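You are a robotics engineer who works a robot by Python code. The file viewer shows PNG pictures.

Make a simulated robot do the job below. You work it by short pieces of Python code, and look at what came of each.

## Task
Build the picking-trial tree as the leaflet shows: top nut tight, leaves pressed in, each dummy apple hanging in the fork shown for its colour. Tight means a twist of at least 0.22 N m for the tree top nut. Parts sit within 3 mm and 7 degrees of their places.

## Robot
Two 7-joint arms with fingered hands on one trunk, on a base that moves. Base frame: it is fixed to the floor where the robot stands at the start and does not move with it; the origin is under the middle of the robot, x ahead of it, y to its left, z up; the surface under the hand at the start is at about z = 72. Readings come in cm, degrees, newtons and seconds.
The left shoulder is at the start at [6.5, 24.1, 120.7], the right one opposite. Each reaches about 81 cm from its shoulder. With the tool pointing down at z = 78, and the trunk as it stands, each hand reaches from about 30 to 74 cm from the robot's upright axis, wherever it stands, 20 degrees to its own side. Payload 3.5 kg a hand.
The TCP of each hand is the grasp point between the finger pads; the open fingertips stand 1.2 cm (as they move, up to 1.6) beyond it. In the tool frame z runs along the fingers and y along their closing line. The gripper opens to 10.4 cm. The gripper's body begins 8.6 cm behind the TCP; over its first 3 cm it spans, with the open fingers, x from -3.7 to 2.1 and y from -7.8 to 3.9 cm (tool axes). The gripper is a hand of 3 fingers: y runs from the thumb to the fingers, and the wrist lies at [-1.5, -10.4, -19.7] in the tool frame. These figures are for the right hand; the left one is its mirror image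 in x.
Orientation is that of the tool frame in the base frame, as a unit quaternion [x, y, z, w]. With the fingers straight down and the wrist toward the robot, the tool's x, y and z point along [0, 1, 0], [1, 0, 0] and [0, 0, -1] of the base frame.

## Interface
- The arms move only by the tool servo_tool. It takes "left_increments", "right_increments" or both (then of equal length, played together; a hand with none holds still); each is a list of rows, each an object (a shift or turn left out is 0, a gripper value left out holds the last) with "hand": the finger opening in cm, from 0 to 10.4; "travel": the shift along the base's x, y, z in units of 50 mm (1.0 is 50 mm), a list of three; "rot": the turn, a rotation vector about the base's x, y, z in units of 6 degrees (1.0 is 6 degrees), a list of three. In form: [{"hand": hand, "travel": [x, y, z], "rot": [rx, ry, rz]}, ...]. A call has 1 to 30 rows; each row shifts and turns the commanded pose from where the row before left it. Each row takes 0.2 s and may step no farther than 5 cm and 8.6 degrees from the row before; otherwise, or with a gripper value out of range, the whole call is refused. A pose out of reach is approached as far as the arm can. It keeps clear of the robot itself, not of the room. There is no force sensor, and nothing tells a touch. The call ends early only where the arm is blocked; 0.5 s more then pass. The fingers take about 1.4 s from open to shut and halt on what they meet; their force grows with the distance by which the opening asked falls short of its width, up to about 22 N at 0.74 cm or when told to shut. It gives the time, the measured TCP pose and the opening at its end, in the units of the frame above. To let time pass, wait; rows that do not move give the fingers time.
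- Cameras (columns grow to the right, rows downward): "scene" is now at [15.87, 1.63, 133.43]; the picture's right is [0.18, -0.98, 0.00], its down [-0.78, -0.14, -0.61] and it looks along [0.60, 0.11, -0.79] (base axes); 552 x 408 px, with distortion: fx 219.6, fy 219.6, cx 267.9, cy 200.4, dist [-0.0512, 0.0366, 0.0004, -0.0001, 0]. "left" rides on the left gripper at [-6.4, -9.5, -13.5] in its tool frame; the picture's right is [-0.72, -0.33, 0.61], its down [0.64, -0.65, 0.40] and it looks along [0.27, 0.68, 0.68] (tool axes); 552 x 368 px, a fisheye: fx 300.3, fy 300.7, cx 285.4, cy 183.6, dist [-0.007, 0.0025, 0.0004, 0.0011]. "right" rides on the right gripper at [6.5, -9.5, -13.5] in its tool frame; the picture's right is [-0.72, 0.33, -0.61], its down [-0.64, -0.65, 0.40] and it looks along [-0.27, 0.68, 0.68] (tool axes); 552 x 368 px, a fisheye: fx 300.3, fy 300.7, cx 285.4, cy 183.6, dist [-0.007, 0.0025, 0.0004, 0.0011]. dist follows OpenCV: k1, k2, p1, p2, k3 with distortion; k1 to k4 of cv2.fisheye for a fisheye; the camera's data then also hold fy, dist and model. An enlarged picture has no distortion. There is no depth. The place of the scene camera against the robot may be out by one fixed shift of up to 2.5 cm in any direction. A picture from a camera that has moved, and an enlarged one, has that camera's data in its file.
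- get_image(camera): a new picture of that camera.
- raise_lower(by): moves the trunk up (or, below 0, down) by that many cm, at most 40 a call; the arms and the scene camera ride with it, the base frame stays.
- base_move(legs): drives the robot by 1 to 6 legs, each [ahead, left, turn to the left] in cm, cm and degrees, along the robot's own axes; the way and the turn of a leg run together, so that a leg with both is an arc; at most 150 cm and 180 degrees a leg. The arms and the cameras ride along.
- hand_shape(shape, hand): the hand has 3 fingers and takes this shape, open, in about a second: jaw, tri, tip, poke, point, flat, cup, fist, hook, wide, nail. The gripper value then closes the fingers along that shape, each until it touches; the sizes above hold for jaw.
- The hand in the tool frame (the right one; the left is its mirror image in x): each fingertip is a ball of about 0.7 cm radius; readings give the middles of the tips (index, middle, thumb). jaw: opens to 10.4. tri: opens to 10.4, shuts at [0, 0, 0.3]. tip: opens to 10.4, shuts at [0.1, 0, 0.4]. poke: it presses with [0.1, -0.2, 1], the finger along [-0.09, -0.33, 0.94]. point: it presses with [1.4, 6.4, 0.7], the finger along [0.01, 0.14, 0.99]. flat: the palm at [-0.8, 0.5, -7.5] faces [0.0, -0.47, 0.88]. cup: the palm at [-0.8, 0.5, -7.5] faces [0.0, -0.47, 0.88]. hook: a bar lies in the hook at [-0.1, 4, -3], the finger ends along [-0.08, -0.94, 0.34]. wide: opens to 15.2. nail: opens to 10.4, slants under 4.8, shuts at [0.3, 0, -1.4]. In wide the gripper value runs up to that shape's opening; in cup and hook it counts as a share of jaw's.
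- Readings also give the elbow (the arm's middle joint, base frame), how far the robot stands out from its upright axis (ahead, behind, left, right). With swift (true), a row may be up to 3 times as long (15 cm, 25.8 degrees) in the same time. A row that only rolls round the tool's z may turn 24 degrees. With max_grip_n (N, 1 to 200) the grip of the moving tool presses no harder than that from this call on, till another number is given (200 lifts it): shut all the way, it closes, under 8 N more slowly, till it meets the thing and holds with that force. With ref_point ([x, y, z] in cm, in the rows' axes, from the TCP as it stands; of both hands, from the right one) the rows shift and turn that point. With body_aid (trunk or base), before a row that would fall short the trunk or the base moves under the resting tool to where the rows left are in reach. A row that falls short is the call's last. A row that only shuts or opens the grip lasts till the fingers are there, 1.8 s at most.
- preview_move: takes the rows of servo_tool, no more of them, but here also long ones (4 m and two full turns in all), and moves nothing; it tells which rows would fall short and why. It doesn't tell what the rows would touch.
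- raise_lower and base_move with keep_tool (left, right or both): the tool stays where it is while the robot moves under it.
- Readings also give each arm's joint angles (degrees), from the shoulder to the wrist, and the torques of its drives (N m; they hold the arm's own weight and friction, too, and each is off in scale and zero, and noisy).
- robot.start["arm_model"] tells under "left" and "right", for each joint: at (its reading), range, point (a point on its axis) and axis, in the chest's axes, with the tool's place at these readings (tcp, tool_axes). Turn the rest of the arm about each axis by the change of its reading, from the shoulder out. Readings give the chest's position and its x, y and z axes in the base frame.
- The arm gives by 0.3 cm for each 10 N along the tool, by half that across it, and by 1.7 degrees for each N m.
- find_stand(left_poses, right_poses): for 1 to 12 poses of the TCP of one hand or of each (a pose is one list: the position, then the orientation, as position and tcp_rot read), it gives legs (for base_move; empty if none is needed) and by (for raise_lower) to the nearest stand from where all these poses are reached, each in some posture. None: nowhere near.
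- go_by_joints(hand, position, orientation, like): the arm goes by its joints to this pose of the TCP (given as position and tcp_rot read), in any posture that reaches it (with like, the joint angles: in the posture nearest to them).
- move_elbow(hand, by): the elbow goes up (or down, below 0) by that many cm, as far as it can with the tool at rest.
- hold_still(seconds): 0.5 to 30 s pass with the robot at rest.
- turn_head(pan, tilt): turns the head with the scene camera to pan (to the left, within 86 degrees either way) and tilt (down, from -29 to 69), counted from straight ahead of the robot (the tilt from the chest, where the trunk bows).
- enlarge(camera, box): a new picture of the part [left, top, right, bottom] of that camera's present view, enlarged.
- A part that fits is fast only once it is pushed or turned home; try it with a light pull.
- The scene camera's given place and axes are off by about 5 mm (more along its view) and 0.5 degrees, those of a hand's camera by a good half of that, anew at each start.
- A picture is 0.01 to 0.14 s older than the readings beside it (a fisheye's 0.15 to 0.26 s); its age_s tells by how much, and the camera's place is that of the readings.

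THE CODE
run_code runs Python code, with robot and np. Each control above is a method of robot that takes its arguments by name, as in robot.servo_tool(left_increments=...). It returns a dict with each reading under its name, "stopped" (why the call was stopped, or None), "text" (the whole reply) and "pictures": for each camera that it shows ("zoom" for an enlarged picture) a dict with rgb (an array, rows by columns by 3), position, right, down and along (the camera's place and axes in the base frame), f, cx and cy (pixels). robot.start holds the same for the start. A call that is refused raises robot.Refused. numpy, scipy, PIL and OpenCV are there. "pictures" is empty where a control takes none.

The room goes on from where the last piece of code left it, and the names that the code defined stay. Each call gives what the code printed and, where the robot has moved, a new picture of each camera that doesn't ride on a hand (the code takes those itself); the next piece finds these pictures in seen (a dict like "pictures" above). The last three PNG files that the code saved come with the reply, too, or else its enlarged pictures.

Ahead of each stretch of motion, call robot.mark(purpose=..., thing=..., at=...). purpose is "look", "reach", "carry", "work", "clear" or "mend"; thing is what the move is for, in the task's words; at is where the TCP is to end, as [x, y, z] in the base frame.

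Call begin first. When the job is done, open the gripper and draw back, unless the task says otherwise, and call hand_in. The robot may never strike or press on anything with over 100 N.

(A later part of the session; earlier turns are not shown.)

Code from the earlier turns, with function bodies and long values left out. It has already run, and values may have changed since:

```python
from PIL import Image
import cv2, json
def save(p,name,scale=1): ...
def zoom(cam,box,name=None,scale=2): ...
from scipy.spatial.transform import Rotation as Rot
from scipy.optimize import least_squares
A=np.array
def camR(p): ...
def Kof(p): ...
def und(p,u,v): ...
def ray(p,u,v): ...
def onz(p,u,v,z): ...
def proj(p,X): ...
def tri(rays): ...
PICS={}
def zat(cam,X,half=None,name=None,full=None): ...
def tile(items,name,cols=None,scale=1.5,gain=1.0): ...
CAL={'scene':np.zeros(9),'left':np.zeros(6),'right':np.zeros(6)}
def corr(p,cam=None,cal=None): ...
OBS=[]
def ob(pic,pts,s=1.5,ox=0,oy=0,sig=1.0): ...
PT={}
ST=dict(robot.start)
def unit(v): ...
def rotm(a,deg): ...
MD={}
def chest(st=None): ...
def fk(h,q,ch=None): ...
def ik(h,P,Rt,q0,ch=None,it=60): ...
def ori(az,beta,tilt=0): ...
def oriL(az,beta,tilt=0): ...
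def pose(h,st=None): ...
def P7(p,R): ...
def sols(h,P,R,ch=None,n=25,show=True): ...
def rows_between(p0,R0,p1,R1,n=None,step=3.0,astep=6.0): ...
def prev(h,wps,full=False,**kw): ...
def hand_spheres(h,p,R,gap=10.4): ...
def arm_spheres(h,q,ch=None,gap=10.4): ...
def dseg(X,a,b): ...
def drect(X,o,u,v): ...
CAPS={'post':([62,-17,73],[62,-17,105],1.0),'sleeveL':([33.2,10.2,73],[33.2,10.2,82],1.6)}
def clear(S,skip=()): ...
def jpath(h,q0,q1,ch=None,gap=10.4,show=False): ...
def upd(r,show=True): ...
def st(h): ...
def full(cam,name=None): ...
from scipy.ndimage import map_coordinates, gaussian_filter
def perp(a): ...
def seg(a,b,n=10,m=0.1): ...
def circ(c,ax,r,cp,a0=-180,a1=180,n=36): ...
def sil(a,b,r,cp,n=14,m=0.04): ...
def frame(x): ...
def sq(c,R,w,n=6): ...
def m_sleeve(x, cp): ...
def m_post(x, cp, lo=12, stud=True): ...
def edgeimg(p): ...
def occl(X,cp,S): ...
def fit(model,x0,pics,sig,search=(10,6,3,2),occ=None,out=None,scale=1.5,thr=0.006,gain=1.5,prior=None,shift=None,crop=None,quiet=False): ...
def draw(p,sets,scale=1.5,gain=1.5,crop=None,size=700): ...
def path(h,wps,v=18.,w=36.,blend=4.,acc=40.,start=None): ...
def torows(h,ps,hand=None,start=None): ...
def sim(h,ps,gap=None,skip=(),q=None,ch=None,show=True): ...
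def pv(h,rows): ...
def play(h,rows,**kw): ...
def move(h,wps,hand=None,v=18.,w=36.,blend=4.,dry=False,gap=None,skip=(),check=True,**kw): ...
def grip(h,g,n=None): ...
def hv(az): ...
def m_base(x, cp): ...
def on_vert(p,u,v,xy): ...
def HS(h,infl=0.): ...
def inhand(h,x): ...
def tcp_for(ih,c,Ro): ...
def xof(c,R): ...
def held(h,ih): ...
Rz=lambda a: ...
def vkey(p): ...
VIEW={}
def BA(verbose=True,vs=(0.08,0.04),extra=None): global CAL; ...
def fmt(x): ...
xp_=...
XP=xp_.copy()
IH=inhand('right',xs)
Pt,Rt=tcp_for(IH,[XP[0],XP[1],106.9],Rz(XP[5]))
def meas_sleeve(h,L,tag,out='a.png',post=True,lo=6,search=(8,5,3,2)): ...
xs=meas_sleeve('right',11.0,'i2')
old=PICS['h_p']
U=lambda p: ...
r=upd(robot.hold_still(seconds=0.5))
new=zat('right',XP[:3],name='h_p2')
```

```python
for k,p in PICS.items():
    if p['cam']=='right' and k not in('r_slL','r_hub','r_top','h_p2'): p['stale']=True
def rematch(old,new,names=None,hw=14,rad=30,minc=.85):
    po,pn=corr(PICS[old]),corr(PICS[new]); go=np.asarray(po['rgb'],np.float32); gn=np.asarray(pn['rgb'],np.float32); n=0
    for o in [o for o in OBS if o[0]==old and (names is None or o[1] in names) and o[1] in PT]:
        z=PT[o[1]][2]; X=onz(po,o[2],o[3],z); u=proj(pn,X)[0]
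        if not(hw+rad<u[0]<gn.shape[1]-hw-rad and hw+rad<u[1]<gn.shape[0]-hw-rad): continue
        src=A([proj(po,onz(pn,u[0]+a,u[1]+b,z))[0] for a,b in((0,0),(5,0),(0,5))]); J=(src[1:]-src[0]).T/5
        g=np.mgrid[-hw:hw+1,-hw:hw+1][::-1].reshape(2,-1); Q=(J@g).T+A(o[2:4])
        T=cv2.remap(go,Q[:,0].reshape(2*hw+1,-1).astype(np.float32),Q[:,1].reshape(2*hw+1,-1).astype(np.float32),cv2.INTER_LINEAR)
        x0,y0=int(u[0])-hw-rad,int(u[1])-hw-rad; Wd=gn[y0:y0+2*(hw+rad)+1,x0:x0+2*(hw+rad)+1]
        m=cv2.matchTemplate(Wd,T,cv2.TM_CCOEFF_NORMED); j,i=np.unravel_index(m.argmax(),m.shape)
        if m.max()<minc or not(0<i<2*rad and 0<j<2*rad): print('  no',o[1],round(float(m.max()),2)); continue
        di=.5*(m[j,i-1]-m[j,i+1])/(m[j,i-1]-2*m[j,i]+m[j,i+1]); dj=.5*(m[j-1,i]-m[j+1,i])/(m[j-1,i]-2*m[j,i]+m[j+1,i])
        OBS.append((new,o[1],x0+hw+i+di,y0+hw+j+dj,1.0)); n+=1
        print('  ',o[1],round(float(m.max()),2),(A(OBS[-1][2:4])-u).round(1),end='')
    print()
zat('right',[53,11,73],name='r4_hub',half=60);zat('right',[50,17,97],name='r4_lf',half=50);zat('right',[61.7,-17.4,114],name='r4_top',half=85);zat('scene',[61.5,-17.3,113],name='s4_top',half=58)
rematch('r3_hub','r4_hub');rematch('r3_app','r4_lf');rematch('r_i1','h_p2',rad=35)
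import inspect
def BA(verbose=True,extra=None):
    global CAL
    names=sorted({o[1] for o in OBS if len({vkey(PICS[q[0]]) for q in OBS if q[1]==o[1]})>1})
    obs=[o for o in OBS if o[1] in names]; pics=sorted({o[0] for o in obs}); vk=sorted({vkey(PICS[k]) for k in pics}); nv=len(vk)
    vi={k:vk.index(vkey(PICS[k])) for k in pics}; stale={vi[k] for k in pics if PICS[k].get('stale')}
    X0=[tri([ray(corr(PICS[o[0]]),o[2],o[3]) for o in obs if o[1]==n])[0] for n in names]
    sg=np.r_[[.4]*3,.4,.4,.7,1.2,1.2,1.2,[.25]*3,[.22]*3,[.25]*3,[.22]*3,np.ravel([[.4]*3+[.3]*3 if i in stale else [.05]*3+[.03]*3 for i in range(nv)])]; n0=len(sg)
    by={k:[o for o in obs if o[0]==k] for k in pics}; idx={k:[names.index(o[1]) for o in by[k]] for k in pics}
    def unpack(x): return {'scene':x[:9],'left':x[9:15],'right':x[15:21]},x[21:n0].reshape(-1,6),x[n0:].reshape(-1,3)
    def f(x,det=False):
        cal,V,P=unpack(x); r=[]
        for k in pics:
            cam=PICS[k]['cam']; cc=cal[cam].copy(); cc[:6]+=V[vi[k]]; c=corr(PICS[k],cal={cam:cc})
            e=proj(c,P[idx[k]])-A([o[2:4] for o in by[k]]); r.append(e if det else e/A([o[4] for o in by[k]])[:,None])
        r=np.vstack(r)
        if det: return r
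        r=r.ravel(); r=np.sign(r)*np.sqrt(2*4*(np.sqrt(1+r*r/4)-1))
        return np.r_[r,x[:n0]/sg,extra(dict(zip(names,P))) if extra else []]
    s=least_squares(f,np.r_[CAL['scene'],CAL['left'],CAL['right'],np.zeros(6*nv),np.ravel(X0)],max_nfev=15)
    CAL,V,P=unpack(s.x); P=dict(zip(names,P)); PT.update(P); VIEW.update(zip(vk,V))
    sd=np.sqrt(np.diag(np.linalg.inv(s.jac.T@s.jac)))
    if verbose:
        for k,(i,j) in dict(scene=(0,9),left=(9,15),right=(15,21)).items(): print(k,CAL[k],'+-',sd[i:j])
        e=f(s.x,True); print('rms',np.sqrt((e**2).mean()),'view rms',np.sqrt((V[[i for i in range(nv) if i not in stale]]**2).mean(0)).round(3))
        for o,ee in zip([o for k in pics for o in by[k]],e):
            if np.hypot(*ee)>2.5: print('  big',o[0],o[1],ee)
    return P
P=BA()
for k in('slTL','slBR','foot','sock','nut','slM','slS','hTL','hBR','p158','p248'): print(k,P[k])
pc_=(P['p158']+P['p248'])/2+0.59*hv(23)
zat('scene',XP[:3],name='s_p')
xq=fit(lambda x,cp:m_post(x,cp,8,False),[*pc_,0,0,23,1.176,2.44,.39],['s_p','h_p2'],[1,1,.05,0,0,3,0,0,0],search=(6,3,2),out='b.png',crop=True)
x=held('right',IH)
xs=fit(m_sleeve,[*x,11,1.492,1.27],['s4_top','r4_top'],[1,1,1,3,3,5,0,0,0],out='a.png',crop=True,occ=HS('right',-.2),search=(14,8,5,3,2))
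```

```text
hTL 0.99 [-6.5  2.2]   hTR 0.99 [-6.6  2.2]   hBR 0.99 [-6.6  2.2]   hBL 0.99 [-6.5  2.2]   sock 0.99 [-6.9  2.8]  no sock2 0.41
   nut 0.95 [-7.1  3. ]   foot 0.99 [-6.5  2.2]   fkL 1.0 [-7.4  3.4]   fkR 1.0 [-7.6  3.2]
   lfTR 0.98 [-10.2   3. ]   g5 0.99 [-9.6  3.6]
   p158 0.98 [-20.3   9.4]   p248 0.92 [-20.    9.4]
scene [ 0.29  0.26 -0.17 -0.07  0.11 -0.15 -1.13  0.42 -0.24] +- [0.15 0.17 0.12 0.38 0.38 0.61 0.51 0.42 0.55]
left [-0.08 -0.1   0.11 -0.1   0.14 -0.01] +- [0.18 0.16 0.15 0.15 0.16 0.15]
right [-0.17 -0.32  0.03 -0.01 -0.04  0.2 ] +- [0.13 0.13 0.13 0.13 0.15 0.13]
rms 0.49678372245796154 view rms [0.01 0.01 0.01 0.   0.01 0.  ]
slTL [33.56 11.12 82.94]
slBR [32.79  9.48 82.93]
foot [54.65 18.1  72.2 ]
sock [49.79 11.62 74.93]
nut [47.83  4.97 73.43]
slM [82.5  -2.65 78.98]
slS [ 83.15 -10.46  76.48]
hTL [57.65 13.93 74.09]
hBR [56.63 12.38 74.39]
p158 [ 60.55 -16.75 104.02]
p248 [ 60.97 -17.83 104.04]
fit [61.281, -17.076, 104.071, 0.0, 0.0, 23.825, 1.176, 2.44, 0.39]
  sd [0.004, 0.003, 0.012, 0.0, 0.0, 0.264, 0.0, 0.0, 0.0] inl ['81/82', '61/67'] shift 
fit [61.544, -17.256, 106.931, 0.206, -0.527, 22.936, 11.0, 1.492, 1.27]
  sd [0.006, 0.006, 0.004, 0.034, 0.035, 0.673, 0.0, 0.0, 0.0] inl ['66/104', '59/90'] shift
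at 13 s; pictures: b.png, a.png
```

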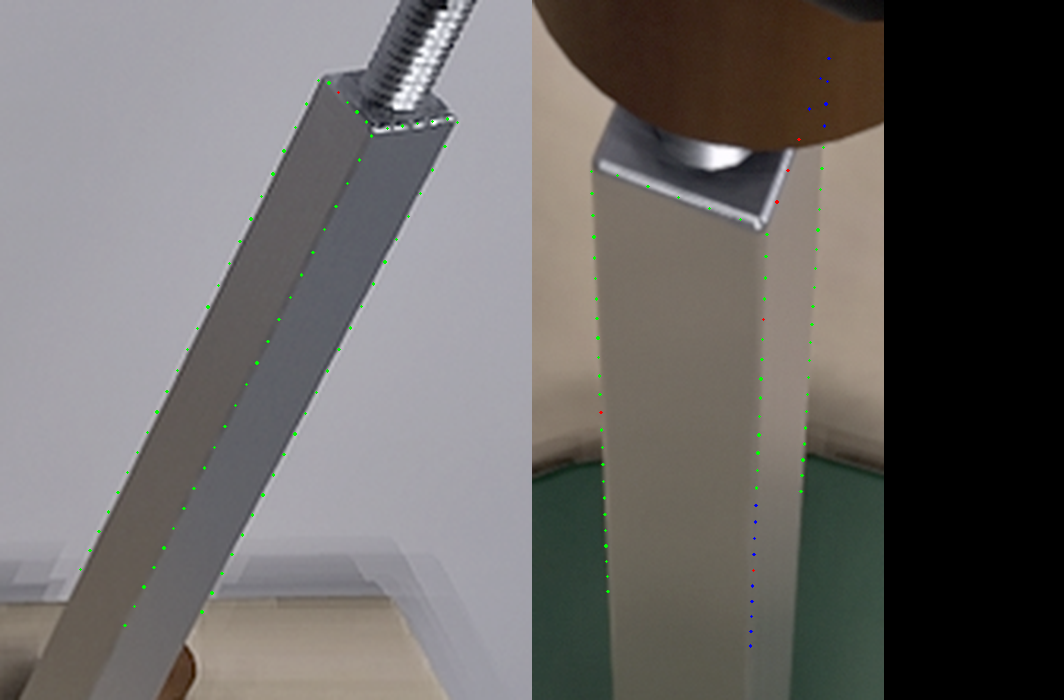

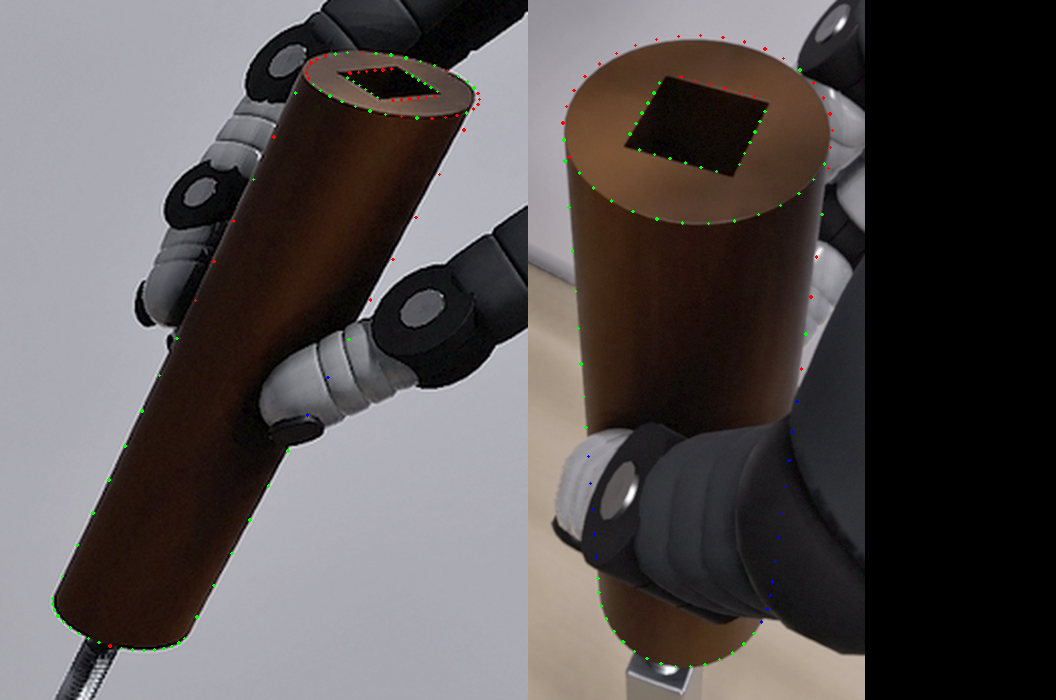

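```python
def addfit(model,x,pics,sig,pts,occ=None,search=(8,5,3,2),sg=0.7):
    for k in pics:
        xx=fit(model,x,[k],sig,search=search,occ=occ); c,R=frame(xx)
        for n,l in pts.items():
            u=proj(corr(PICS[k]),c+R@A(l,float))[0]; OBS.append((k,n,u[0],u[1],sg))
addfit(m_sleeve,xs,['s4_top','r4_top'],[.3,.3,.3,1,1,3,0,.0,0.02],{'s4t':[0,0,11],'s4b':[0,0,0]},occ=HS('right',-.2))
def ex(P): return [(np.linalg.norm(P['s4t']-P['s4b'])-11.0)/.05]
P=BA(extra=ex); print(P['s4t'],P['s4b'],P['foot'],P['p158'])
pc_=(P['p158']+P['p248'])/2+0.59*hv(23)
xq=fit(lambda x,cp:m_post(x,cp,8,False),[*pc_,0,0,23,1.176,2.44,.39],['s_p','h_p2'],[1,1,.05,0,0,3,0,0,0],search=(6,3,2))
xs=fit(m_sleeve,[*P['s4b'],*xs[3:]],['s4_top','r4_top'],[1,1,1,3,3,5,0.1,0.02,0.02],out='a.png',crop=True,occ=HS('right',-.2),search=(8,5,3,2))
```

```text
fit [61.565, -17.272, 106.94, -0.187, -0.28, 23.291, 11.0, 1.492, 1.273]
  sd [0.042, 0.019, 0.021, 0.085, 0.157, 1.724, 0.0, 0.0, 0.015] inl ['101/103'] shift 
fit [61.579, -17.218, 106.787, -0.032, -0.26, 22.889, 11.0, 1.492, 1.27]
  sd [0.006, 0.007, 0.012, 0.041, 0.041, 0.525, 0.0, 0.0, 0.006] inl ['86/89'] shift 
scene [ 0.29  0.22 -0.15 -0.07  0.11 -0.14 -1.12  0.44 -0.26] +- [0.15 0.16 0.12 0.38 0.38 0.61 0.5  0.42 0.55]
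left [-0.1  -0.11  0.13 -0.11  0.15 -0.01] +- [0.18 0.16 0.15 0.15 0.16 0.15]
right [-0.16 -0.33  0.04 -0.04 -0.06  0.19] +- [0.13 0.13 0.13 0.13 0.15 0.12]
rms 0.4904741039575468 view rms [0.01 0.01 0.01 0.   0.01 0.01]
[ 61.49 -17.2  117.85] [ 61.55 -17.2  106.86] [54.63 18.14 72.23] [ 60.56 -16.69 103.94]
fit [61.282, -17.025, 104.013, 0.0, 0.0, 23.724, 1.176, 2.44, 0.39]
  sd [0.004, 0.003, 0.012, 0.0, 0.0, 0.257, 0.0, 0.0, 0.0] inl ['81/82', '62/67'] shift 
fit [61.525, -17.214, 106.893, 0.096, -0.351, 22.877, 10.985, 1.482, 1.26]
  sd [0.006, 0.006, 0.01, 0.035, 0.039, 0.516, 0.011, 0.002, 0.005] inl ['83/104', '86/89'] shift
at 13 s; pictures: a.png
```

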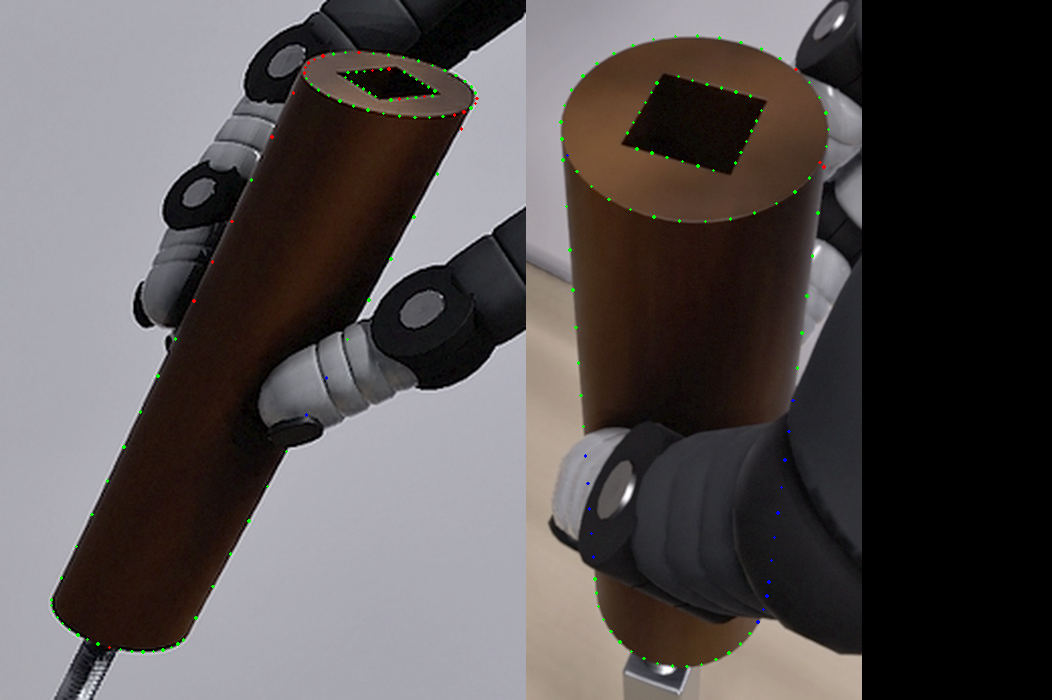

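```python
XP=xq.copy(); xs[:2]=[61.535,-17.21]
IH=inhand('right',xs)
def settle(): upd(robot.hold_still(seconds=0.5))
Pa,Ra=tcp_for(IH,[XP[0],XP[1],106.7],Rz(XP[5]));Pt,Rt=tcp_for(IH,[XP[0],XP[1],104.4],Rz(XP[5]))
move('right',[(Pa,Ra),(Pt,Rt)],v=3,w=12,blend=.1,skip=('post',)); settle()
def m_postlow(x,cp,z0=3.2,z1=11):
    return [l[(x[2]-l[:,2]>z0)] for l in m_post(x,cp,z1,False)[:3]]
def meas_both(h,L,tag,z0=(1.5,3.5),hh=None):
    x=held(h,IH); c=A(x[:3])
    zat('scene',c+[0,0,L/2],name='s_'+tag,half=56 if L>8 else 46); zat(h,c+[0,0,L*.55],name='h_'+tag,half=hh or(85 if L>8 else 60))
    xs=fit(m_sleeve,[*x,L,1.487,1.265],['s_'+tag,'h_'+tag],[1,1,1,3,3,5,0,0,0],out='a.png',crop=True,occ=HS(h,-.2),search=(8,5,3,2),shift=[.01,.01])
    zat('scene',XP[:3]-[0,0,3],name='s_p');zat(h,XP[:3]-[0,0,2],name='h_p')
    xq=fit([lambda x,cp:m_postlow(x,cp,z0[0]),lambda x,cp:m_postlow(x,cp,z0[1])],XP,['s_p','h_p'],[1,1,0,0,0,.3,0,0,0],search=(10,5,3,2),out='b.png',crop=True,occ=HS(h,-.2))
    print('pred',fmt(x),' part-post',(xs[:3]-xq[:3]).round(3),'tilt',xs[3:5],'yaw',round((xs[5]-XP[5]+45)%90-45,2))
    return xs,xq
xs,xq=meas_both('right',11,'i3')
```

```text
sim err 0.0 margin 49 q [ 91.  41. -69.  67. 112. -64.   9.] {}
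right at [ 61.13 -17.27 110.44] err [-0.18 -0.18 -0.34] [-0.02  0.06  0.17] gap 2.35 q [ 90.  41. -68.  67. 112. -64.   9.] t 14.9
fit [61.111, -16.985, 104.227, -0.037, 0.306, 23.898, 11.0, 1.487, 1.265]
  sd [0.006, 0.006, 0.004, 0.037, 0.034, 0.616, 0.0, 0.0, 0.0] inl ['55/104', '86/91'] shift [[0.0, 0.0], [-0.0, -0.0]]
fit [61.132, -16.957, 104.013, 0.0, 0.0, 23.845, 1.176, 2.44, 0.39]
  sd [0.005, 0.004, 0.0, 0.0, 0.0, 0.218, 0.0, 0.0, 0.0] inl ['63/63', '37/42'] shift 
pred [61.11, -17.2, 104.03, -0.02, 0.06, 23.9]  part-post [-0.02 -0.03  0.21] tilt [-0.04  0.31] yaw 0.17
at 15 s; pictures: scene, a.png, b.png
```

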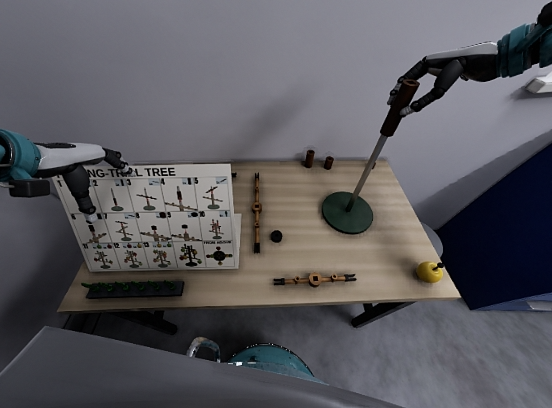

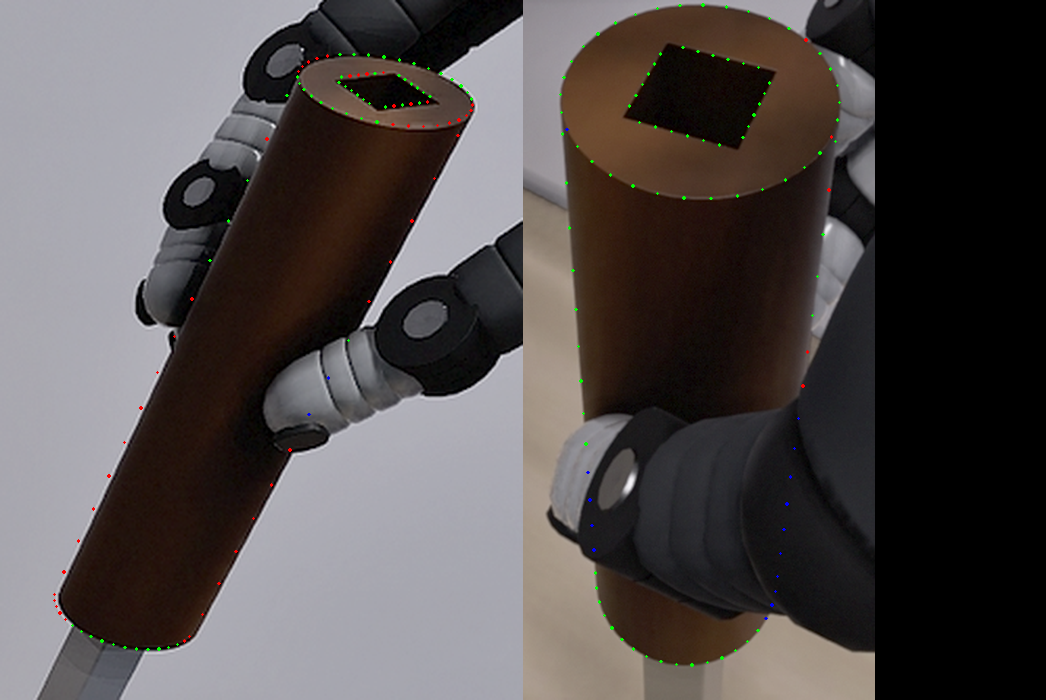

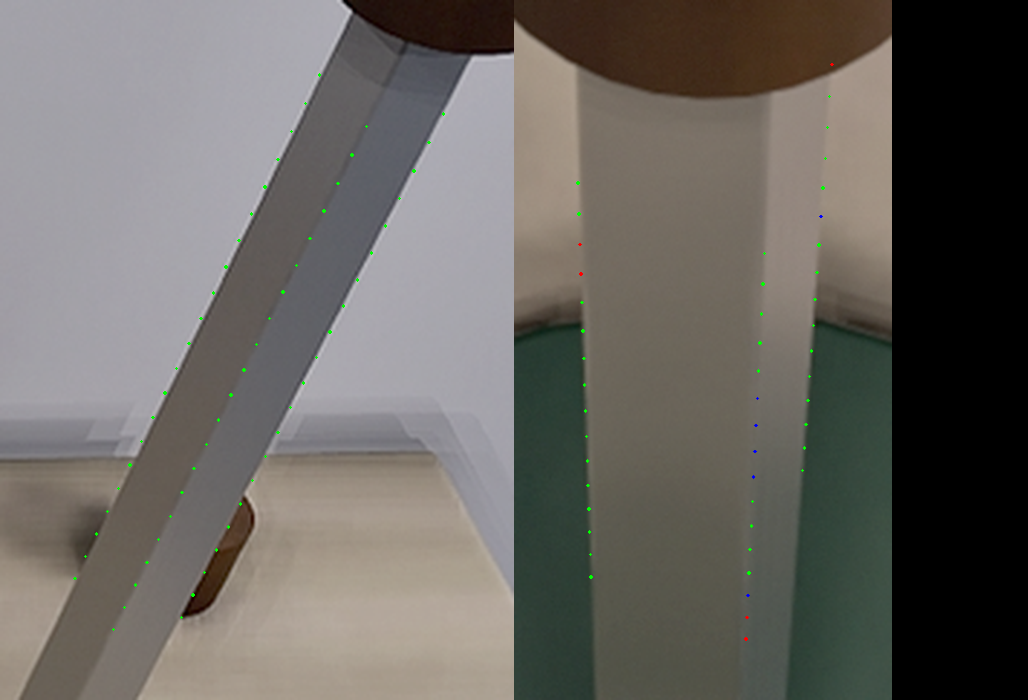

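```python
def campose_in_tool(h,p):
    P_,R=pose(h); return R.T@(A(p['position'])-P_),np.degrees(Rot.from_matrix(R.T@camR(p)).as_rotvec())
print(campose_in_tool('right',PICS['h_p'])); st('right')
def fit2(items,x0,sig,vs={'scene':.02,'left':.2,'right':.2},search=(8,5,3,2),occ=None,out=None,thr=0.006,gain=1.5,quiet=False,cols=None,size=600):
    """items: [(picture, model)]; each camera's place may shift by vs (cm)"""
    x0=A(x0,float); x=x0.copy(); sig=A(sig,float); fr=sig>0; nf=fr.sum()
    ps=[PICS[k] if isinstance(k,str) else k for k,_ in items]; C0=[corr(p) for p in ps]
    keys=sorted({vkey(p) for p in ps}); vi=[keys.index(vkey(p)) for p in ps]; vsg=A([vs[k[0]] for k in keys]); sh=np.zeros((len(keys),3))
    def cam(i,sh): c=dict(C0[i]); c['position']=C0[i]['position']+sh[vi[i]]; return c
    M=lambda x,i:items[i][1](x,C0[i]['position'])
    for w in search:
        D=[]
        for i,p in enumerate(ps):
            c=cam(i,sh); Ls=M(x,i); U=[proj(c,l) for l in Ls]; T=np.vstack([np.gradient(u,axis=0) for u in U]); U=np.vstack(U); X=np.vstack(Ls)
            T/=np.maximum(np.linalg.norm(T,axis=1),1e-9)[:,None]; N=np.stack([-T[:,1],T[:,0]],1)
            ww=w if w<=3 else min(max(w,w*c['f']/np.linalg.norm(X.mean(0)-c['position'])/35),2.2*w); ww=np.round(ww)
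            s=np.arange(-ww-1,ww+1.01,.25); G=edgeimg(p); H,W=G[0].shape; g=0
            for ch in G:
                pr=0
                for tt in(-1.5,0,1.5):
                    Q=U[:,None]+s[None,:,None]*N[:,None]+tt*T[:,None]; pr=pr+map_coordinates(ch,[Q[...,1],Q[...,0]],order=1,mode='nearest')/3
                g=g+(pr[:,4:]-pr[:,:-4])**2
            g=np.sqrt(g/3); s2=s[2:-2]; k=np.argmax(g*np.exp(-.5*(s2/ww)**2),1); ii=np.arange(len(k)); gm=g[ii,k]
            kk=np.clip(k,1,len(s2)-2); den=g[ii,kk-1]-2*g[ii,kk]+g[ii,kk+1]
            off=s2[kk]+.25*np.clip(np.where(den<0,.5*(g[ii,kk-1]-g[ii,kk+1])/np.minimum(den,-1e-12),0),-2,2)
            ok=(gm>thr)&(k>0)&(k<len(s2)-1)&(U[:,0]>3)&(U[:,0]<W-4)&(U[:,1]>3)&(U[:,1]<H-4)&~occl(X,c['position'],occ)
            D.append((U+off[:,None]*N,N,ok,np.clip(gm/0.03,.3,1),max(.6,ww/5)))
        def f(y,det=False):
            xx=x.copy(); xx[fr]=y[:nf]; s_=y[nf:].reshape(-1,3); r=[]
            for i,(E,N,ok,wt,k_) in enumerate(D):
                e=((proj(cam(i,s_),np.vstack(M(xx,i)))-E)*N).sum(1)[ok]
                r.append(e if det else wt[ok]*np.sign(e)*k_*np.sqrt(np.log1p((e/k_)**2))/.7)
            if det: return r
            return np.r_[np.concatenate(r),(xx-x0)[fr]/sig[fr],(s_/vsg[:,None]).ravel()]
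        s=least_squares(f,np.r_[x[fr],sh.ravel()],x_scale='jac',max_nfev=20); x[fr]=s.x[:nf]; sh=s.x[nf:].reshape(-1,3)
    e=f(s.x,True); sd=np.zeros(len(x)); sd[fr]=np.sqrt(np.diag(np.linalg.pinv(s.jac.T@s.jac)))[:nf]
    if not quiet:
        print('fit',np.round(x,3).tolist()); print('  sd',sd[fr].round(3).tolist(),'inl',[f"{(abs(a)<1).sum()}/{len(a)}" for a in e],{k[0]:fmt(v) for k,v in zip(keys,sh)})
    if out:
        ims=[]
        for i,p in enumerate(ps):
            U=proj(cam(i,sh),np.vstack(M(x,i))); E,N,ok,_,_=D[i]; good=ok&(abs(((U-E)*N).sum(1))<1)
            ims.append(draw(p,[(U[good],'lime'),(U[ok&~good],'red'),(U[~ok],'blue')],1.5,gain,crop=U,size=size))
        W=sum(i.width for i in ims); o=Image.new('RGB',(W,max(i.height for i in ims))); u=0
        for i in ims: o.paste(i,(u,0)); u+=i.width
        o.save(out)
    global SH; SH={k[0]:v for k,v in zip(keys,sh)}
    return x
its=[('s_i3',m_sleeve),('h_i3',m_sleeve),('s_p',lambda x,cp:m_postlow(XP,cp,1.5)),('h_p',lambda x,cp:m_postlow(XP,cp,3.5))]
x=fit2(its,xs+A([.15,-.07,0,0,0,0,0,0,0]),[1,1,1,3,3,5,0,0,0],occ=HS('right',-.2),out='a.png',vs={'scene':.1,'right':.2}); print(x[:3]-XP[:3])
```

```text
(array([  6.54,  -9.37, -13.48]), array([-38.74,  48.02, 134.34]))
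right p [ 61.14 -17.27 110.41] z [-0.25  0.57 -0.79] y [0.91 0.41 0.01] gap 2.35 q [ 90.  41. -68.  67. 112. -64.   9.] elbow [ 31. -42. 119.] t 15.4
fit [61.222, -17.095, 104.171, -0.028, 0.285, 23.871, 11.0, 1.487, 1.265]
  sd [0.009, 0.008, 0.09, 0.038, 0.039, 0.535] inl ['101/104', '82/87', '63/63', '37/41'] {'right': [0.11, -0.1, -0.07], 'scene': [0.0, -0.0, 0.02]}
[-0.06 -0.07  0.16]
at 15 s; pictures: a.png
```

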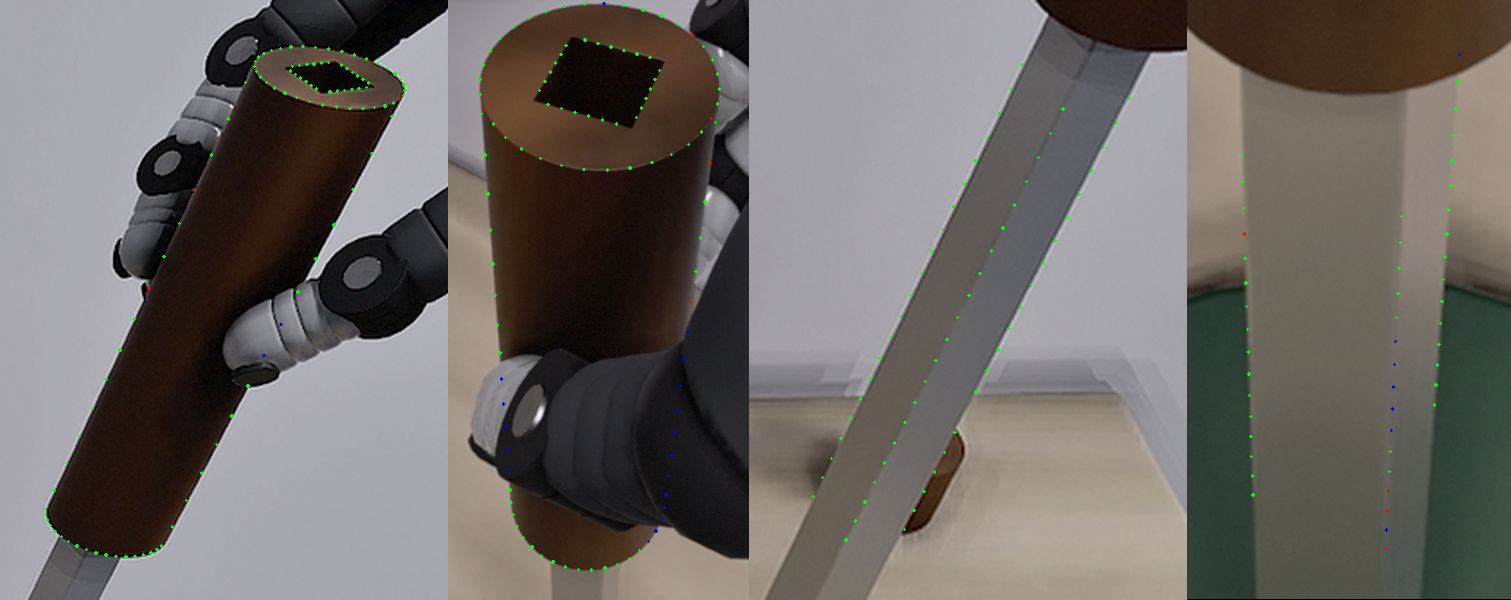

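```python
def inc(h,steps,**kw):
    """steps: [(shift cm, turn deg, rows)] relative to the commanded pose"""
    rows=[]
    for d,r,n in steps: rows+=[dict(travel=[float(v)/5/n for v in d],rot=[float(v)/6/n for v in r]) for _ in range(n)]
    r=play(h,rows,**kw); print(h,'at',pose(h)[0],'gap',ST[h+'_finger_gap'],'tq',ST[h+'_joint torques']); return r
Z=[0,0,0]
def meas_rel(h,L,tag,x,z0=(1.5,3.5),hh=None,out='a.png'):
    c=A(x[:3]); zt=min(c[2],XP[2])
    zat('scene',c+[0,0,L/2],name='s_'+tag,half=56 if L>8 else 46); zat(h,c+[0,0,L*.55],name='h_'+tag,half=hh or(85 if L>8 else 60))
    XQ=XP.copy(); XQ[2]=zt
    zat('scene',XQ[:3]-[0,0,3],name='s_p');zat(h,XQ[:3]-[0,0,2],name='h_p')
    its=[('s_'+tag,m_sleeve),('h_'+tag,m_sleeve),('s_p',lambda x,cp:m_postlow(XQ,cp,z0[0])),('h_p',lambda x,cp:m_postlow(XQ,cp,z0[1]))]
    x=fit2(its,[*x[:6],L,1.487,1.265],[1,1,1,3,3,5,0,0,0],occ=HS(h,-.2),out=out,vs={'scene':.05,'right':.2,'left':.2},search=(12,8,5,3,2)); print('part-post',(x[:3]-XP[:3]).round(3),'tilt',x[3:5],'yaw',round((x[5]-XP[5]+45)%90-45,2)); return x
print(ST['right_joint torques'])
inc('right',[([.06,.07,0],Z,1),([0,0,-1.0],Z,4)]); settle()
x=meas_rel('right',11,'i4',[XP[0],XP[1],103.2,0,0,23.8])
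```

```text
[15.86, 0.43, 5.81, 1.5, 0.47, 0.69, 0.11]
right at [ 61.41 -16.85 109.66] gap 2.35 tq [16.15, 0.96, 6.16, 1.09, 0.54, 0.75, 0.09]
fit [61.305, -16.979, 103.317, -0.955, 0.462, 23.505, 11.0, 1.487, 1.265]
  sd [0.009, 0.008, 0.05, 0.038, 0.039, 0.538] inl ['100/103', '78/80', '63/63', '37/40'] {'right': [0.02, -0.07, -0.14], 'scene': [-0.0, -0.0, 0.01]}
part-post [ 0.02  0.05 -0.7 ] tilt [-0.95  0.46] yaw -0.22
at 17 s; pictures: scene, a.png
```

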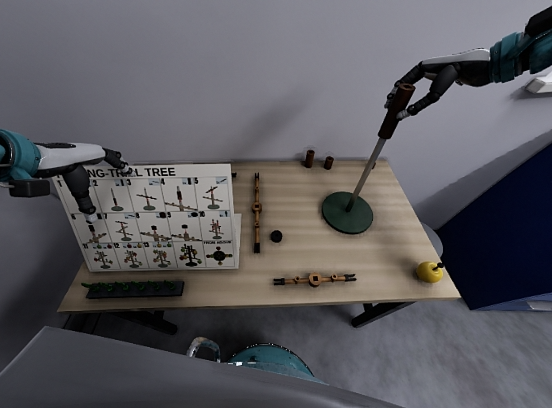

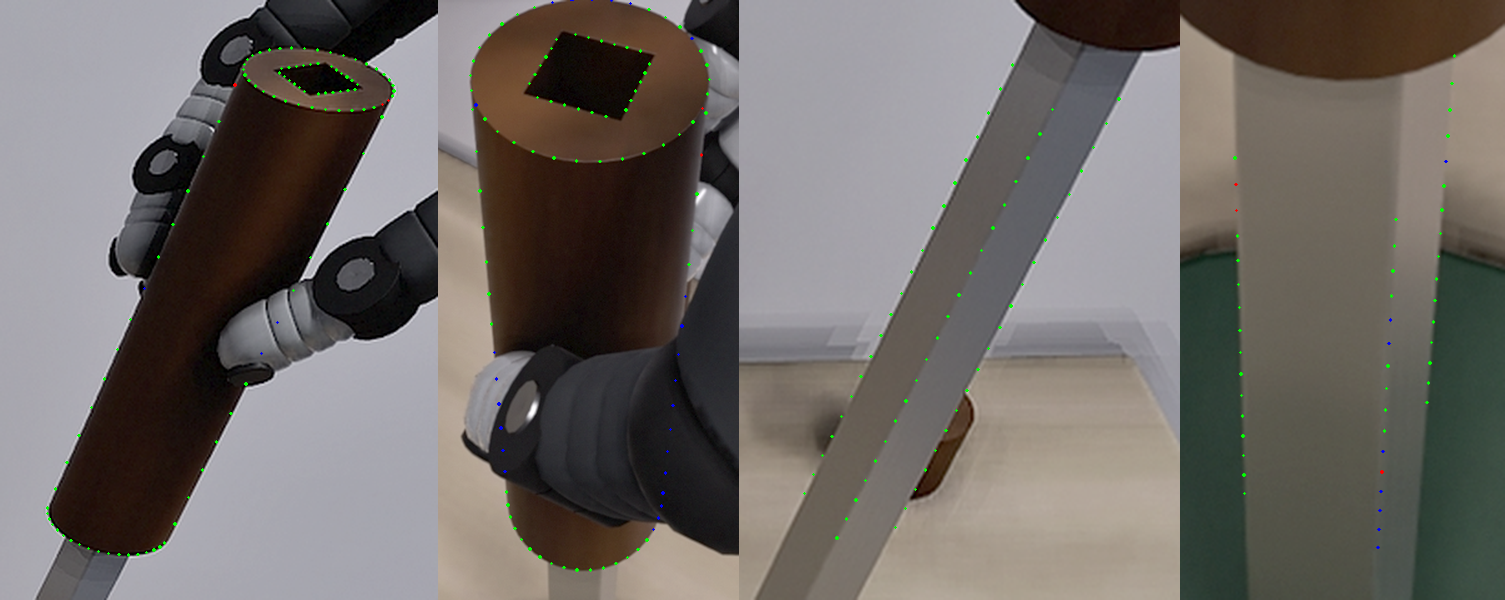

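```python
def ease(d,v=12.,acc=30.):
    d=A(d,float);D=np.linalg.norm(d); ta=min(v/acc,np.sqrt(D/acc)); vm=acc*ta; T=D/vm+ta; n=max(1,int(np.ceil(T/.2)))
    s=[.5*acc*t*t if t<ta else D-.5*acc*(T-t)**2 if t>T-ta else .5*acc*ta*ta+vm*(t-ta) for t in np.linspace(0,T,n+1)]
    return [(d*(b-a)/D,Z,1) for a,b in zip(s,s[1:])]
p,R=pose('right'); move('right',[(p-[0,0,30],R)],dry=True,skip=('post',))
inc('right',[([-.04,-.1,-.6],Z,1),([0,0,-1.0],Z,1)]+ease([0,0,-27.9],12),max_grip_n=5); settle()
a=zat('scene',[XP[0],XP[1],78],name='s_d');b=zat('right',[XP[0],XP[1],78],name='h_d',half=90)
x=fit2([('s_d',m_sleeve),('h_d',m_sleeve)],[XP[0],XP[1],73.9,0,0,23.7,11,1.487,1.265],[1,1,1,3,3,5,0,0,0],occ=HS('right',-.2),search=(14,8,5,3,2))
tile([a,b],'b.png',gain=1.4)
```

```text
sim err 0.01 margin 18 q [ 65.  18. -61.  20. 120. -55. -41.] {}
PREVIEW 11 every row is in reach
right at [ 61.19 -17.03  80.13] gap 2.25 tq [15.38, 2.74, 3.07, 2.81, 0.57, 0.12, 0.14]
fit [60.758, -16.771, 73.987, 0.797, 1.429, 20.857, 11.0, 1.487, 1.265]
  sd [0.085, 0.045, 0.102, 0.098, 0.122, 1.272] inl ['76/97', '17/30'] {'right': [0.05, -0.06, 0.03], 'scene': [-0.0, 0.0, -0.0]}
at 21 s; pictures: scene, b.png
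```

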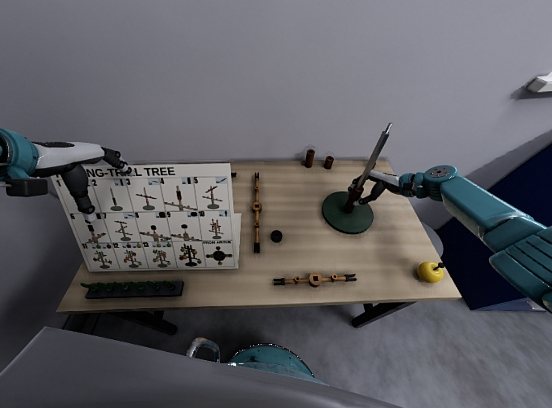

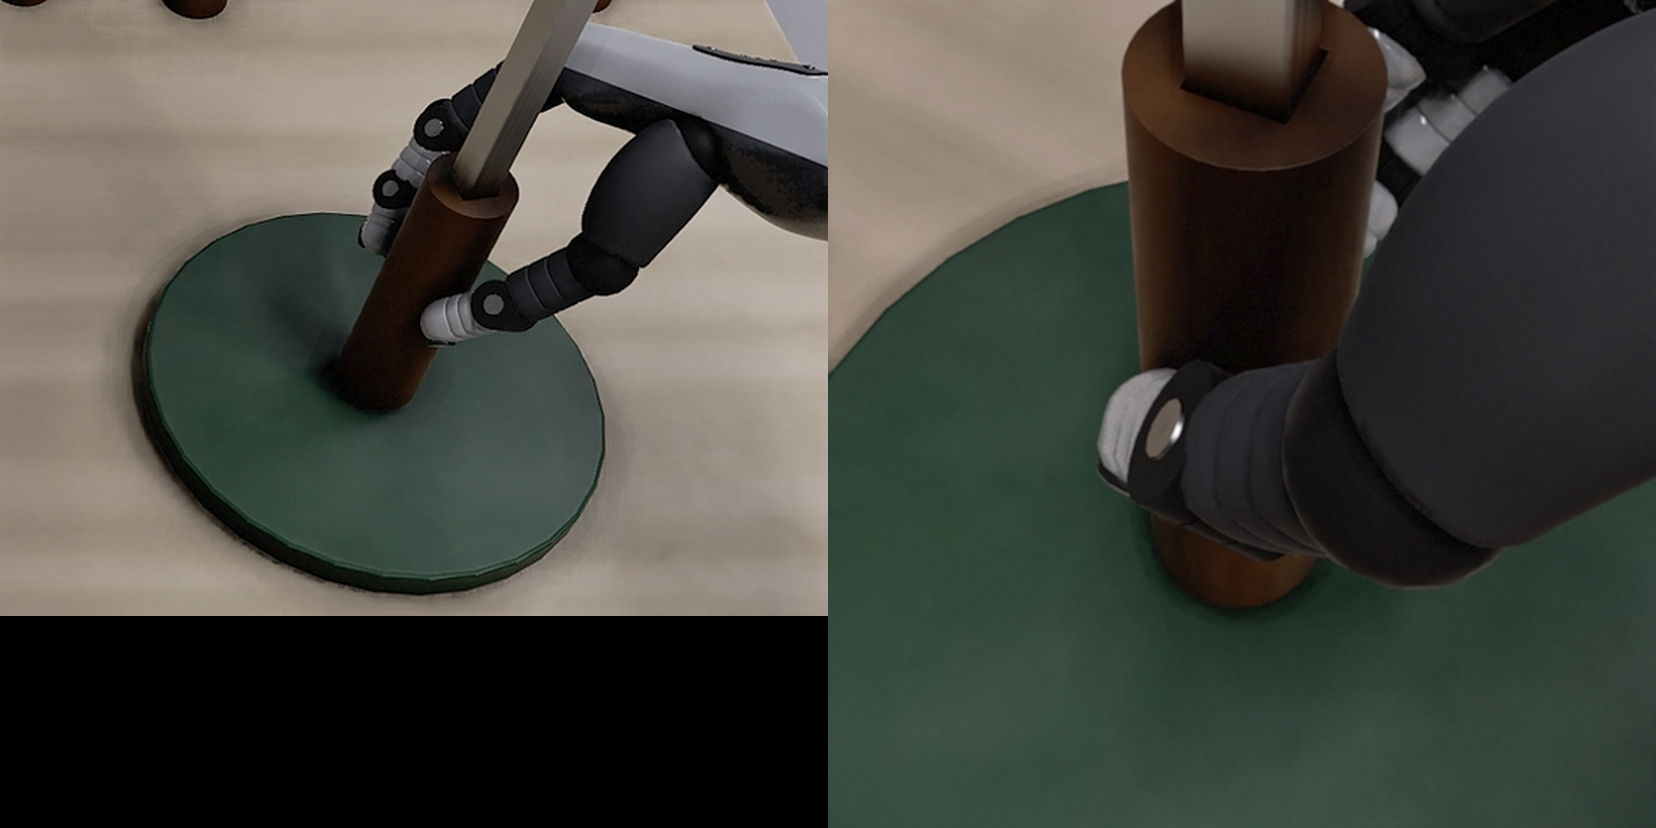

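```python
Rf=ori(37,0); W=A([-1.5,-10.44,-19.73])
for z in(120,100,90):
    out=[]
    for x in(62,66,70,74,78,82,86,90,95,100):
        r=robot.find_stand(right_poses=[P7(A([x,-24,z])-Rf@W,Rf)]); out.append((x,r.get('legs'),r.get('by')))
    print(z,out)
```

```text
120 [(62, [[7.5, 0.0, 0.0]], -10.0), (66, [[15.0, -7.5, 0.0]], 0.0), (70, [[15.0, -7.5, 0.0]], -10.0), (74, [[15.0, -7.5, 0.0], [0.0, 0.0, 15.0]], 0.0), (78, [[15.0, -7.5, 0.0], [0.0, 0.0, 30.0]], 0.0), (82, [[15.0, -7.5, 0.0], [0.0, 0.0, 30.0]], -10.0), (86, [[15.0, -15.0, 0.0], [0.0, 0.0, 60.0]], 0.0), (90, [[15.0, -15.0, 0.0], [0.0, 0.0, 60.0]], -10.0), (95, [[15.0, -15.0, 0.0], [0.0, 0.0, 60.0]], -10.0), (100, None, None)]
100 [(62, [[7.5, 0.0, 0.0]], -10.0), (66, [[7.5, 0.0, 0.0]], -20.0), (70, [[15.0, -7.5, 0.0]], -10.0), (74, [[7.5, 0.0, 0.0], [0.0, 0.0, 15.0]], -20.0), (78, [[7.5, -7.5, 0.0], [0.0, 0.0, 30.0]], -20.0), (82, [[15.0, -7.5, 0.0], [0.0, 0.0, 30.0]], -10.0), (86, [[15.0, -15.0, 0.0], [0.0, 0.0, 60.0]], -10.0), (90, [[15.0, -22.5, 0.0], [0.0, 0.0, 60.0]], -20.0), (95, [[15.0, -22.5, 0.0], [0.0, 0.0, 60.0]], -20.0), (100, [[37.5, -75.0, 0.0], [0.0, 0.0, 90.0]], -30.0)]
90 [(62, [], -30.0), (66, [[7.5, 0.0, 0.0]], -20.0), (70, [[0.0, 0.0, 15.0]], -30.0), (74, [[7.5, 0.0, 0.0], [0.0, 0.0, 30.0]], -20.0), (78, [[15.0, -7.5, 0.0], [0.0, 0.0, 30.0]], -10.0), (82, [[15.0, -22.5, 0.0], [0.0, 0.0, 30.0]], -20.0), (86, [[15.0, -15.0, 0.0], [0.0, 0.0, 60.0]], -20.0), (90, [[15.0, -22.5, 0.0], [0.0, 0.0, 60.0]], -20.0), (95, [[15.0, -22.5, 0.0], [0.0, 0.0, 60.0]], -20.0), (100, [[37.5, -75.0, 0.0], [0.0, 0.0, 90.0]], -30.0)]
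at 21 s; pictures: scene
```

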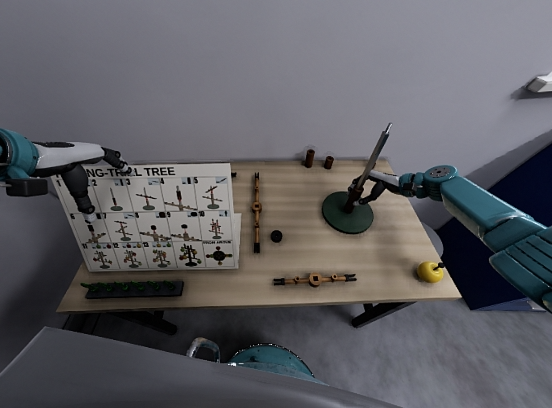

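```python
TZ=72.1; TH=12.06; tn=hv(TH); tm=hv(TH+90)
def T2W(a,b,z=0.): return a*tn+b*tm+A([0,0,z])
def W2T(p): p=A(p,float); return A([p@tn,p@tm,p[2]])
WALLn=tn; WALLd=85.0
CH0=(A([4.44,-0.3,120.95]),chest(robot.start)[1])
def chest_at(a,b,th,dz=0):
    R=Rz(th+TH); return T2W(a,b,dz)+R@CH0[0],R@CH0[1]
def m_branch(x,cp,parts='hsa'):
    # x: hub bottom centre, tilts, yaw (along the arms), hub height, hub radius, hole, socket offset, socket top, fork root
    c,R=frame(x); z=R[:,2]; e=R[:,0]; top=c+z*x[6]; L=[]
    if 'h' in parts: L+=[circ(top,z,x[7],cp,n=40)]+sq(top,R,x[8])
    for s in(1,-1):
        if 's' in parts: L+=[circ(c+s*e*x[9]+z*x[10],z,.7,cp,n=14),circ(c+s*e*x[9]+z*x[10],z,.33,cp,n=10)]
        if 'a' in parts: L+=sil(c+z*x[6]/2+s*e*(x[9]+1.6),c+z*x[6]/2+s*e*(x[11]-.4),.65,cp,7)
    return L
xl=fit2([('s_hub',m_branch),('r_hub',m_branch),('r4_hub',m_branch),('s_top',m_branch)],[57.14,13.16,72.2,0,0,11.9,2,1.6,1.27,7.5,2.7,13.3],[1,1,.01,0,0,3,.3,.2,.1,.3,.3,0],out='a.png',vs={'scene':.05,'right':.1},search=(6,4,3,2))
pa=corr(PICS['r3_app'])
for n,(u,v,z) in dict(mid=(1437,345,74.2),midL=(1358,294,74.9),midR=(1510,380,74.9),red1=(1369,556,74.7),yel=(1246,462,74.7),gr1=(1136,404,74.7),gr2=(985,376,74.7),red2=(1149,257,74.7)).items(): print(n,W2T(onz(pa,(u-828)/1.5,v/1.5,z)))
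print('tiny',W2T(onz(corr(PICS['r3_tiny']),428/1.5,329/1.5,74.1)),'post',W2T(XP[:3]),'long',W2T(xl[:3]),'M',W2T(PT['slM']),'S',W2T(PT['slS']))
CAPS['post']=([XP[0],XP[1],73],[XP[0],XP[1],106],1.0)
def best_ik(h,P,R,ch,seeds=None,skip=(),gap=6):
    s=1 if h=='right' else -1; out=[]
    for sd in seeds or ([40,20,-40,80,40,-60,20],[60,35,-70,70,100,-60,0],[20,10,-20,90,0,-60,60],[70,20,-50,50,60,-80,-60]):
        q0=A(sd,float)*A([1,1,s,1,s,1,s]); q,e=ik(h,A(P,float),R,q0,ch); m=MD[h]
        if e<.1: out.append((round(min((q-m['rng'][:,0]).min(),(m['rng'][:,1]-q).min())),q.round(0),{k:v for k,v in clear(arm_spheres(h,q,ch,gap),skip).items() if v<6}))
    return sorted(out,key=lambda t:-t[0])
HUB=A([xl[0],xl[1],73.5])
for a,b,th in((13,17,0),(13,10,10),(13,5,15),(13,0,20),(10,10,20)):
    ch=chest_at(a,b,th); print((a,b,th))
    for n,P_,R_ in(('pick',HUB,ori(191.9,65)),('top',[XP[0],XP[1],109],ori(113.7,65)),('down',[XP[0],XP[1],85.7],ori(113.7,65)),('M',[82.5,-2.65,76.5],ori(40,55))):
        o=best_ik('right',P_,R_,ch); print('   ',n,o[0] if o else None)
```

```text
fit [57.031, 13.247, 72.2, 0.0, 0.0, 12.047, 2.081, 1.693, 1.25, 7.502, 2.815, 13.3]
  sd [0.052, 0.043, 0.01, 0.027, 0.043, 0.004, 0.008, 0.01, 0.043] inl ['114/123', '93/102', '123/140', '115/123'] {'right': [-0.06, 0.02, 0.05], 'scene': [0.02, -0.01, -0.01]}
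mid [75.88 22.28 74.2 ]
midL [76.39 28.64 74.9 ]
midR [75.41 16.08 74.9 ]
red1 [64.63 14.32 74.7 ]
yel [65.77 24.5  74.7 ]
gr1 [65.77 33.22 74.7 ]
gr2 [63.41 42.76 74.7 ]
red2 [73.34 42.87 74.7 ]
tiny [ 79.15 -45.54  74.1 ] post [ 56.37 -29.45 104.01] long [58.54  1.04 72.2 ] M [ 80.07 -19.76  79.  ] S [ 79.08 -27.52  76.5 ]
(13, 17, 0)
    pick (31, array([ 60.,  17., -69.,  33., 105., -81., -79.]), {'table': -0.4})
    top (42, array([ 66.,  94., -50.,  92., 122., -66.,  -9.]), {'post': 2.4})
    down (57, array([  3.,  67.,  -2.,  82., 107., -55., -26.]), {'post': 1.1})
    M (53, array([ 46.,  30., -48.,  55.,   4., -42., 114.]), {'table': 2.4, 'wall': 1.6, 'post': 5.4})
(13, 10, 10)
    pick (44, array([ 53.,  30., -67.,  56., 106., -71., -64.]), {'table': -0.4, 'post': 5.7})
    top (31, array([ 65., 116., -60., 111., 132., -51.,  -7.]), {'post': 2.4})
    down (30, array([-36.,  61.,  32., 101., 100., -47., -14.]), {'post': 1.2})
    M (47, array([ 35.,  39., -43.,  73.,  -0., -55., 125.]), {'table': 2.5, 'wall': 1.6, 'post': 2.4})
(13, 5, 15)
    pick (49, array([ 51.,  32., -67.,  62., 105., -66., -57.]), {'table': -0.4, 'post': 2.4})
    top (23, array([ 68., 124., -64., 121., 129., -45.,   1.]), {'post': 2.4})
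    down (22, array([  73.,  105., -109.,  111.,  142.,  -12.,  -37.]), {'post': 1.1})
    M (41, array([ 32.,  41., -42.,  80.,  -3., -62., 131.]), {'table': 2.4, 'wall': 1.6, 'post': 0.5})
(13, 0, 20)
    pick (54, array([ 50.,  33., -67.,  66., 104., -61., -52.]), {'table': -0.4, 'post': -0.5})
    top (14, array([-21.,  53.,  71., 130.,  93., -95.,  28.]), {'post': 2.4})
    down (24, array([ 32., 107., -82., 120.,  84.,  10.,  29.]), {'post': 1.1})
    M (36, array([ 29.,  41., -42.,  84.,  -4., -68., 136.]), {'table': 2.4, 'wall': 1.6, 'post': -1.5})
(10, 10, 20)
    pick (46, array([ 48.,  41., -63.,  60., 110., -69., -65.]), {'table': -0.4, 'post': 5.4})
    top (20, array([ 68., 127., -69., 108., 139., -50., -15.]), {'post': 2.4})
    down (15, array([-51.,  54.,  46.,  98., 106., -46., -21.]), {'post': 1.2})
    M (45, array([ 19.,  22.,   9.,  75., -12., -50.,  91.]), {'table': 2.4, 'wall': 1.6})
at 21 s; pictures: a.png
```

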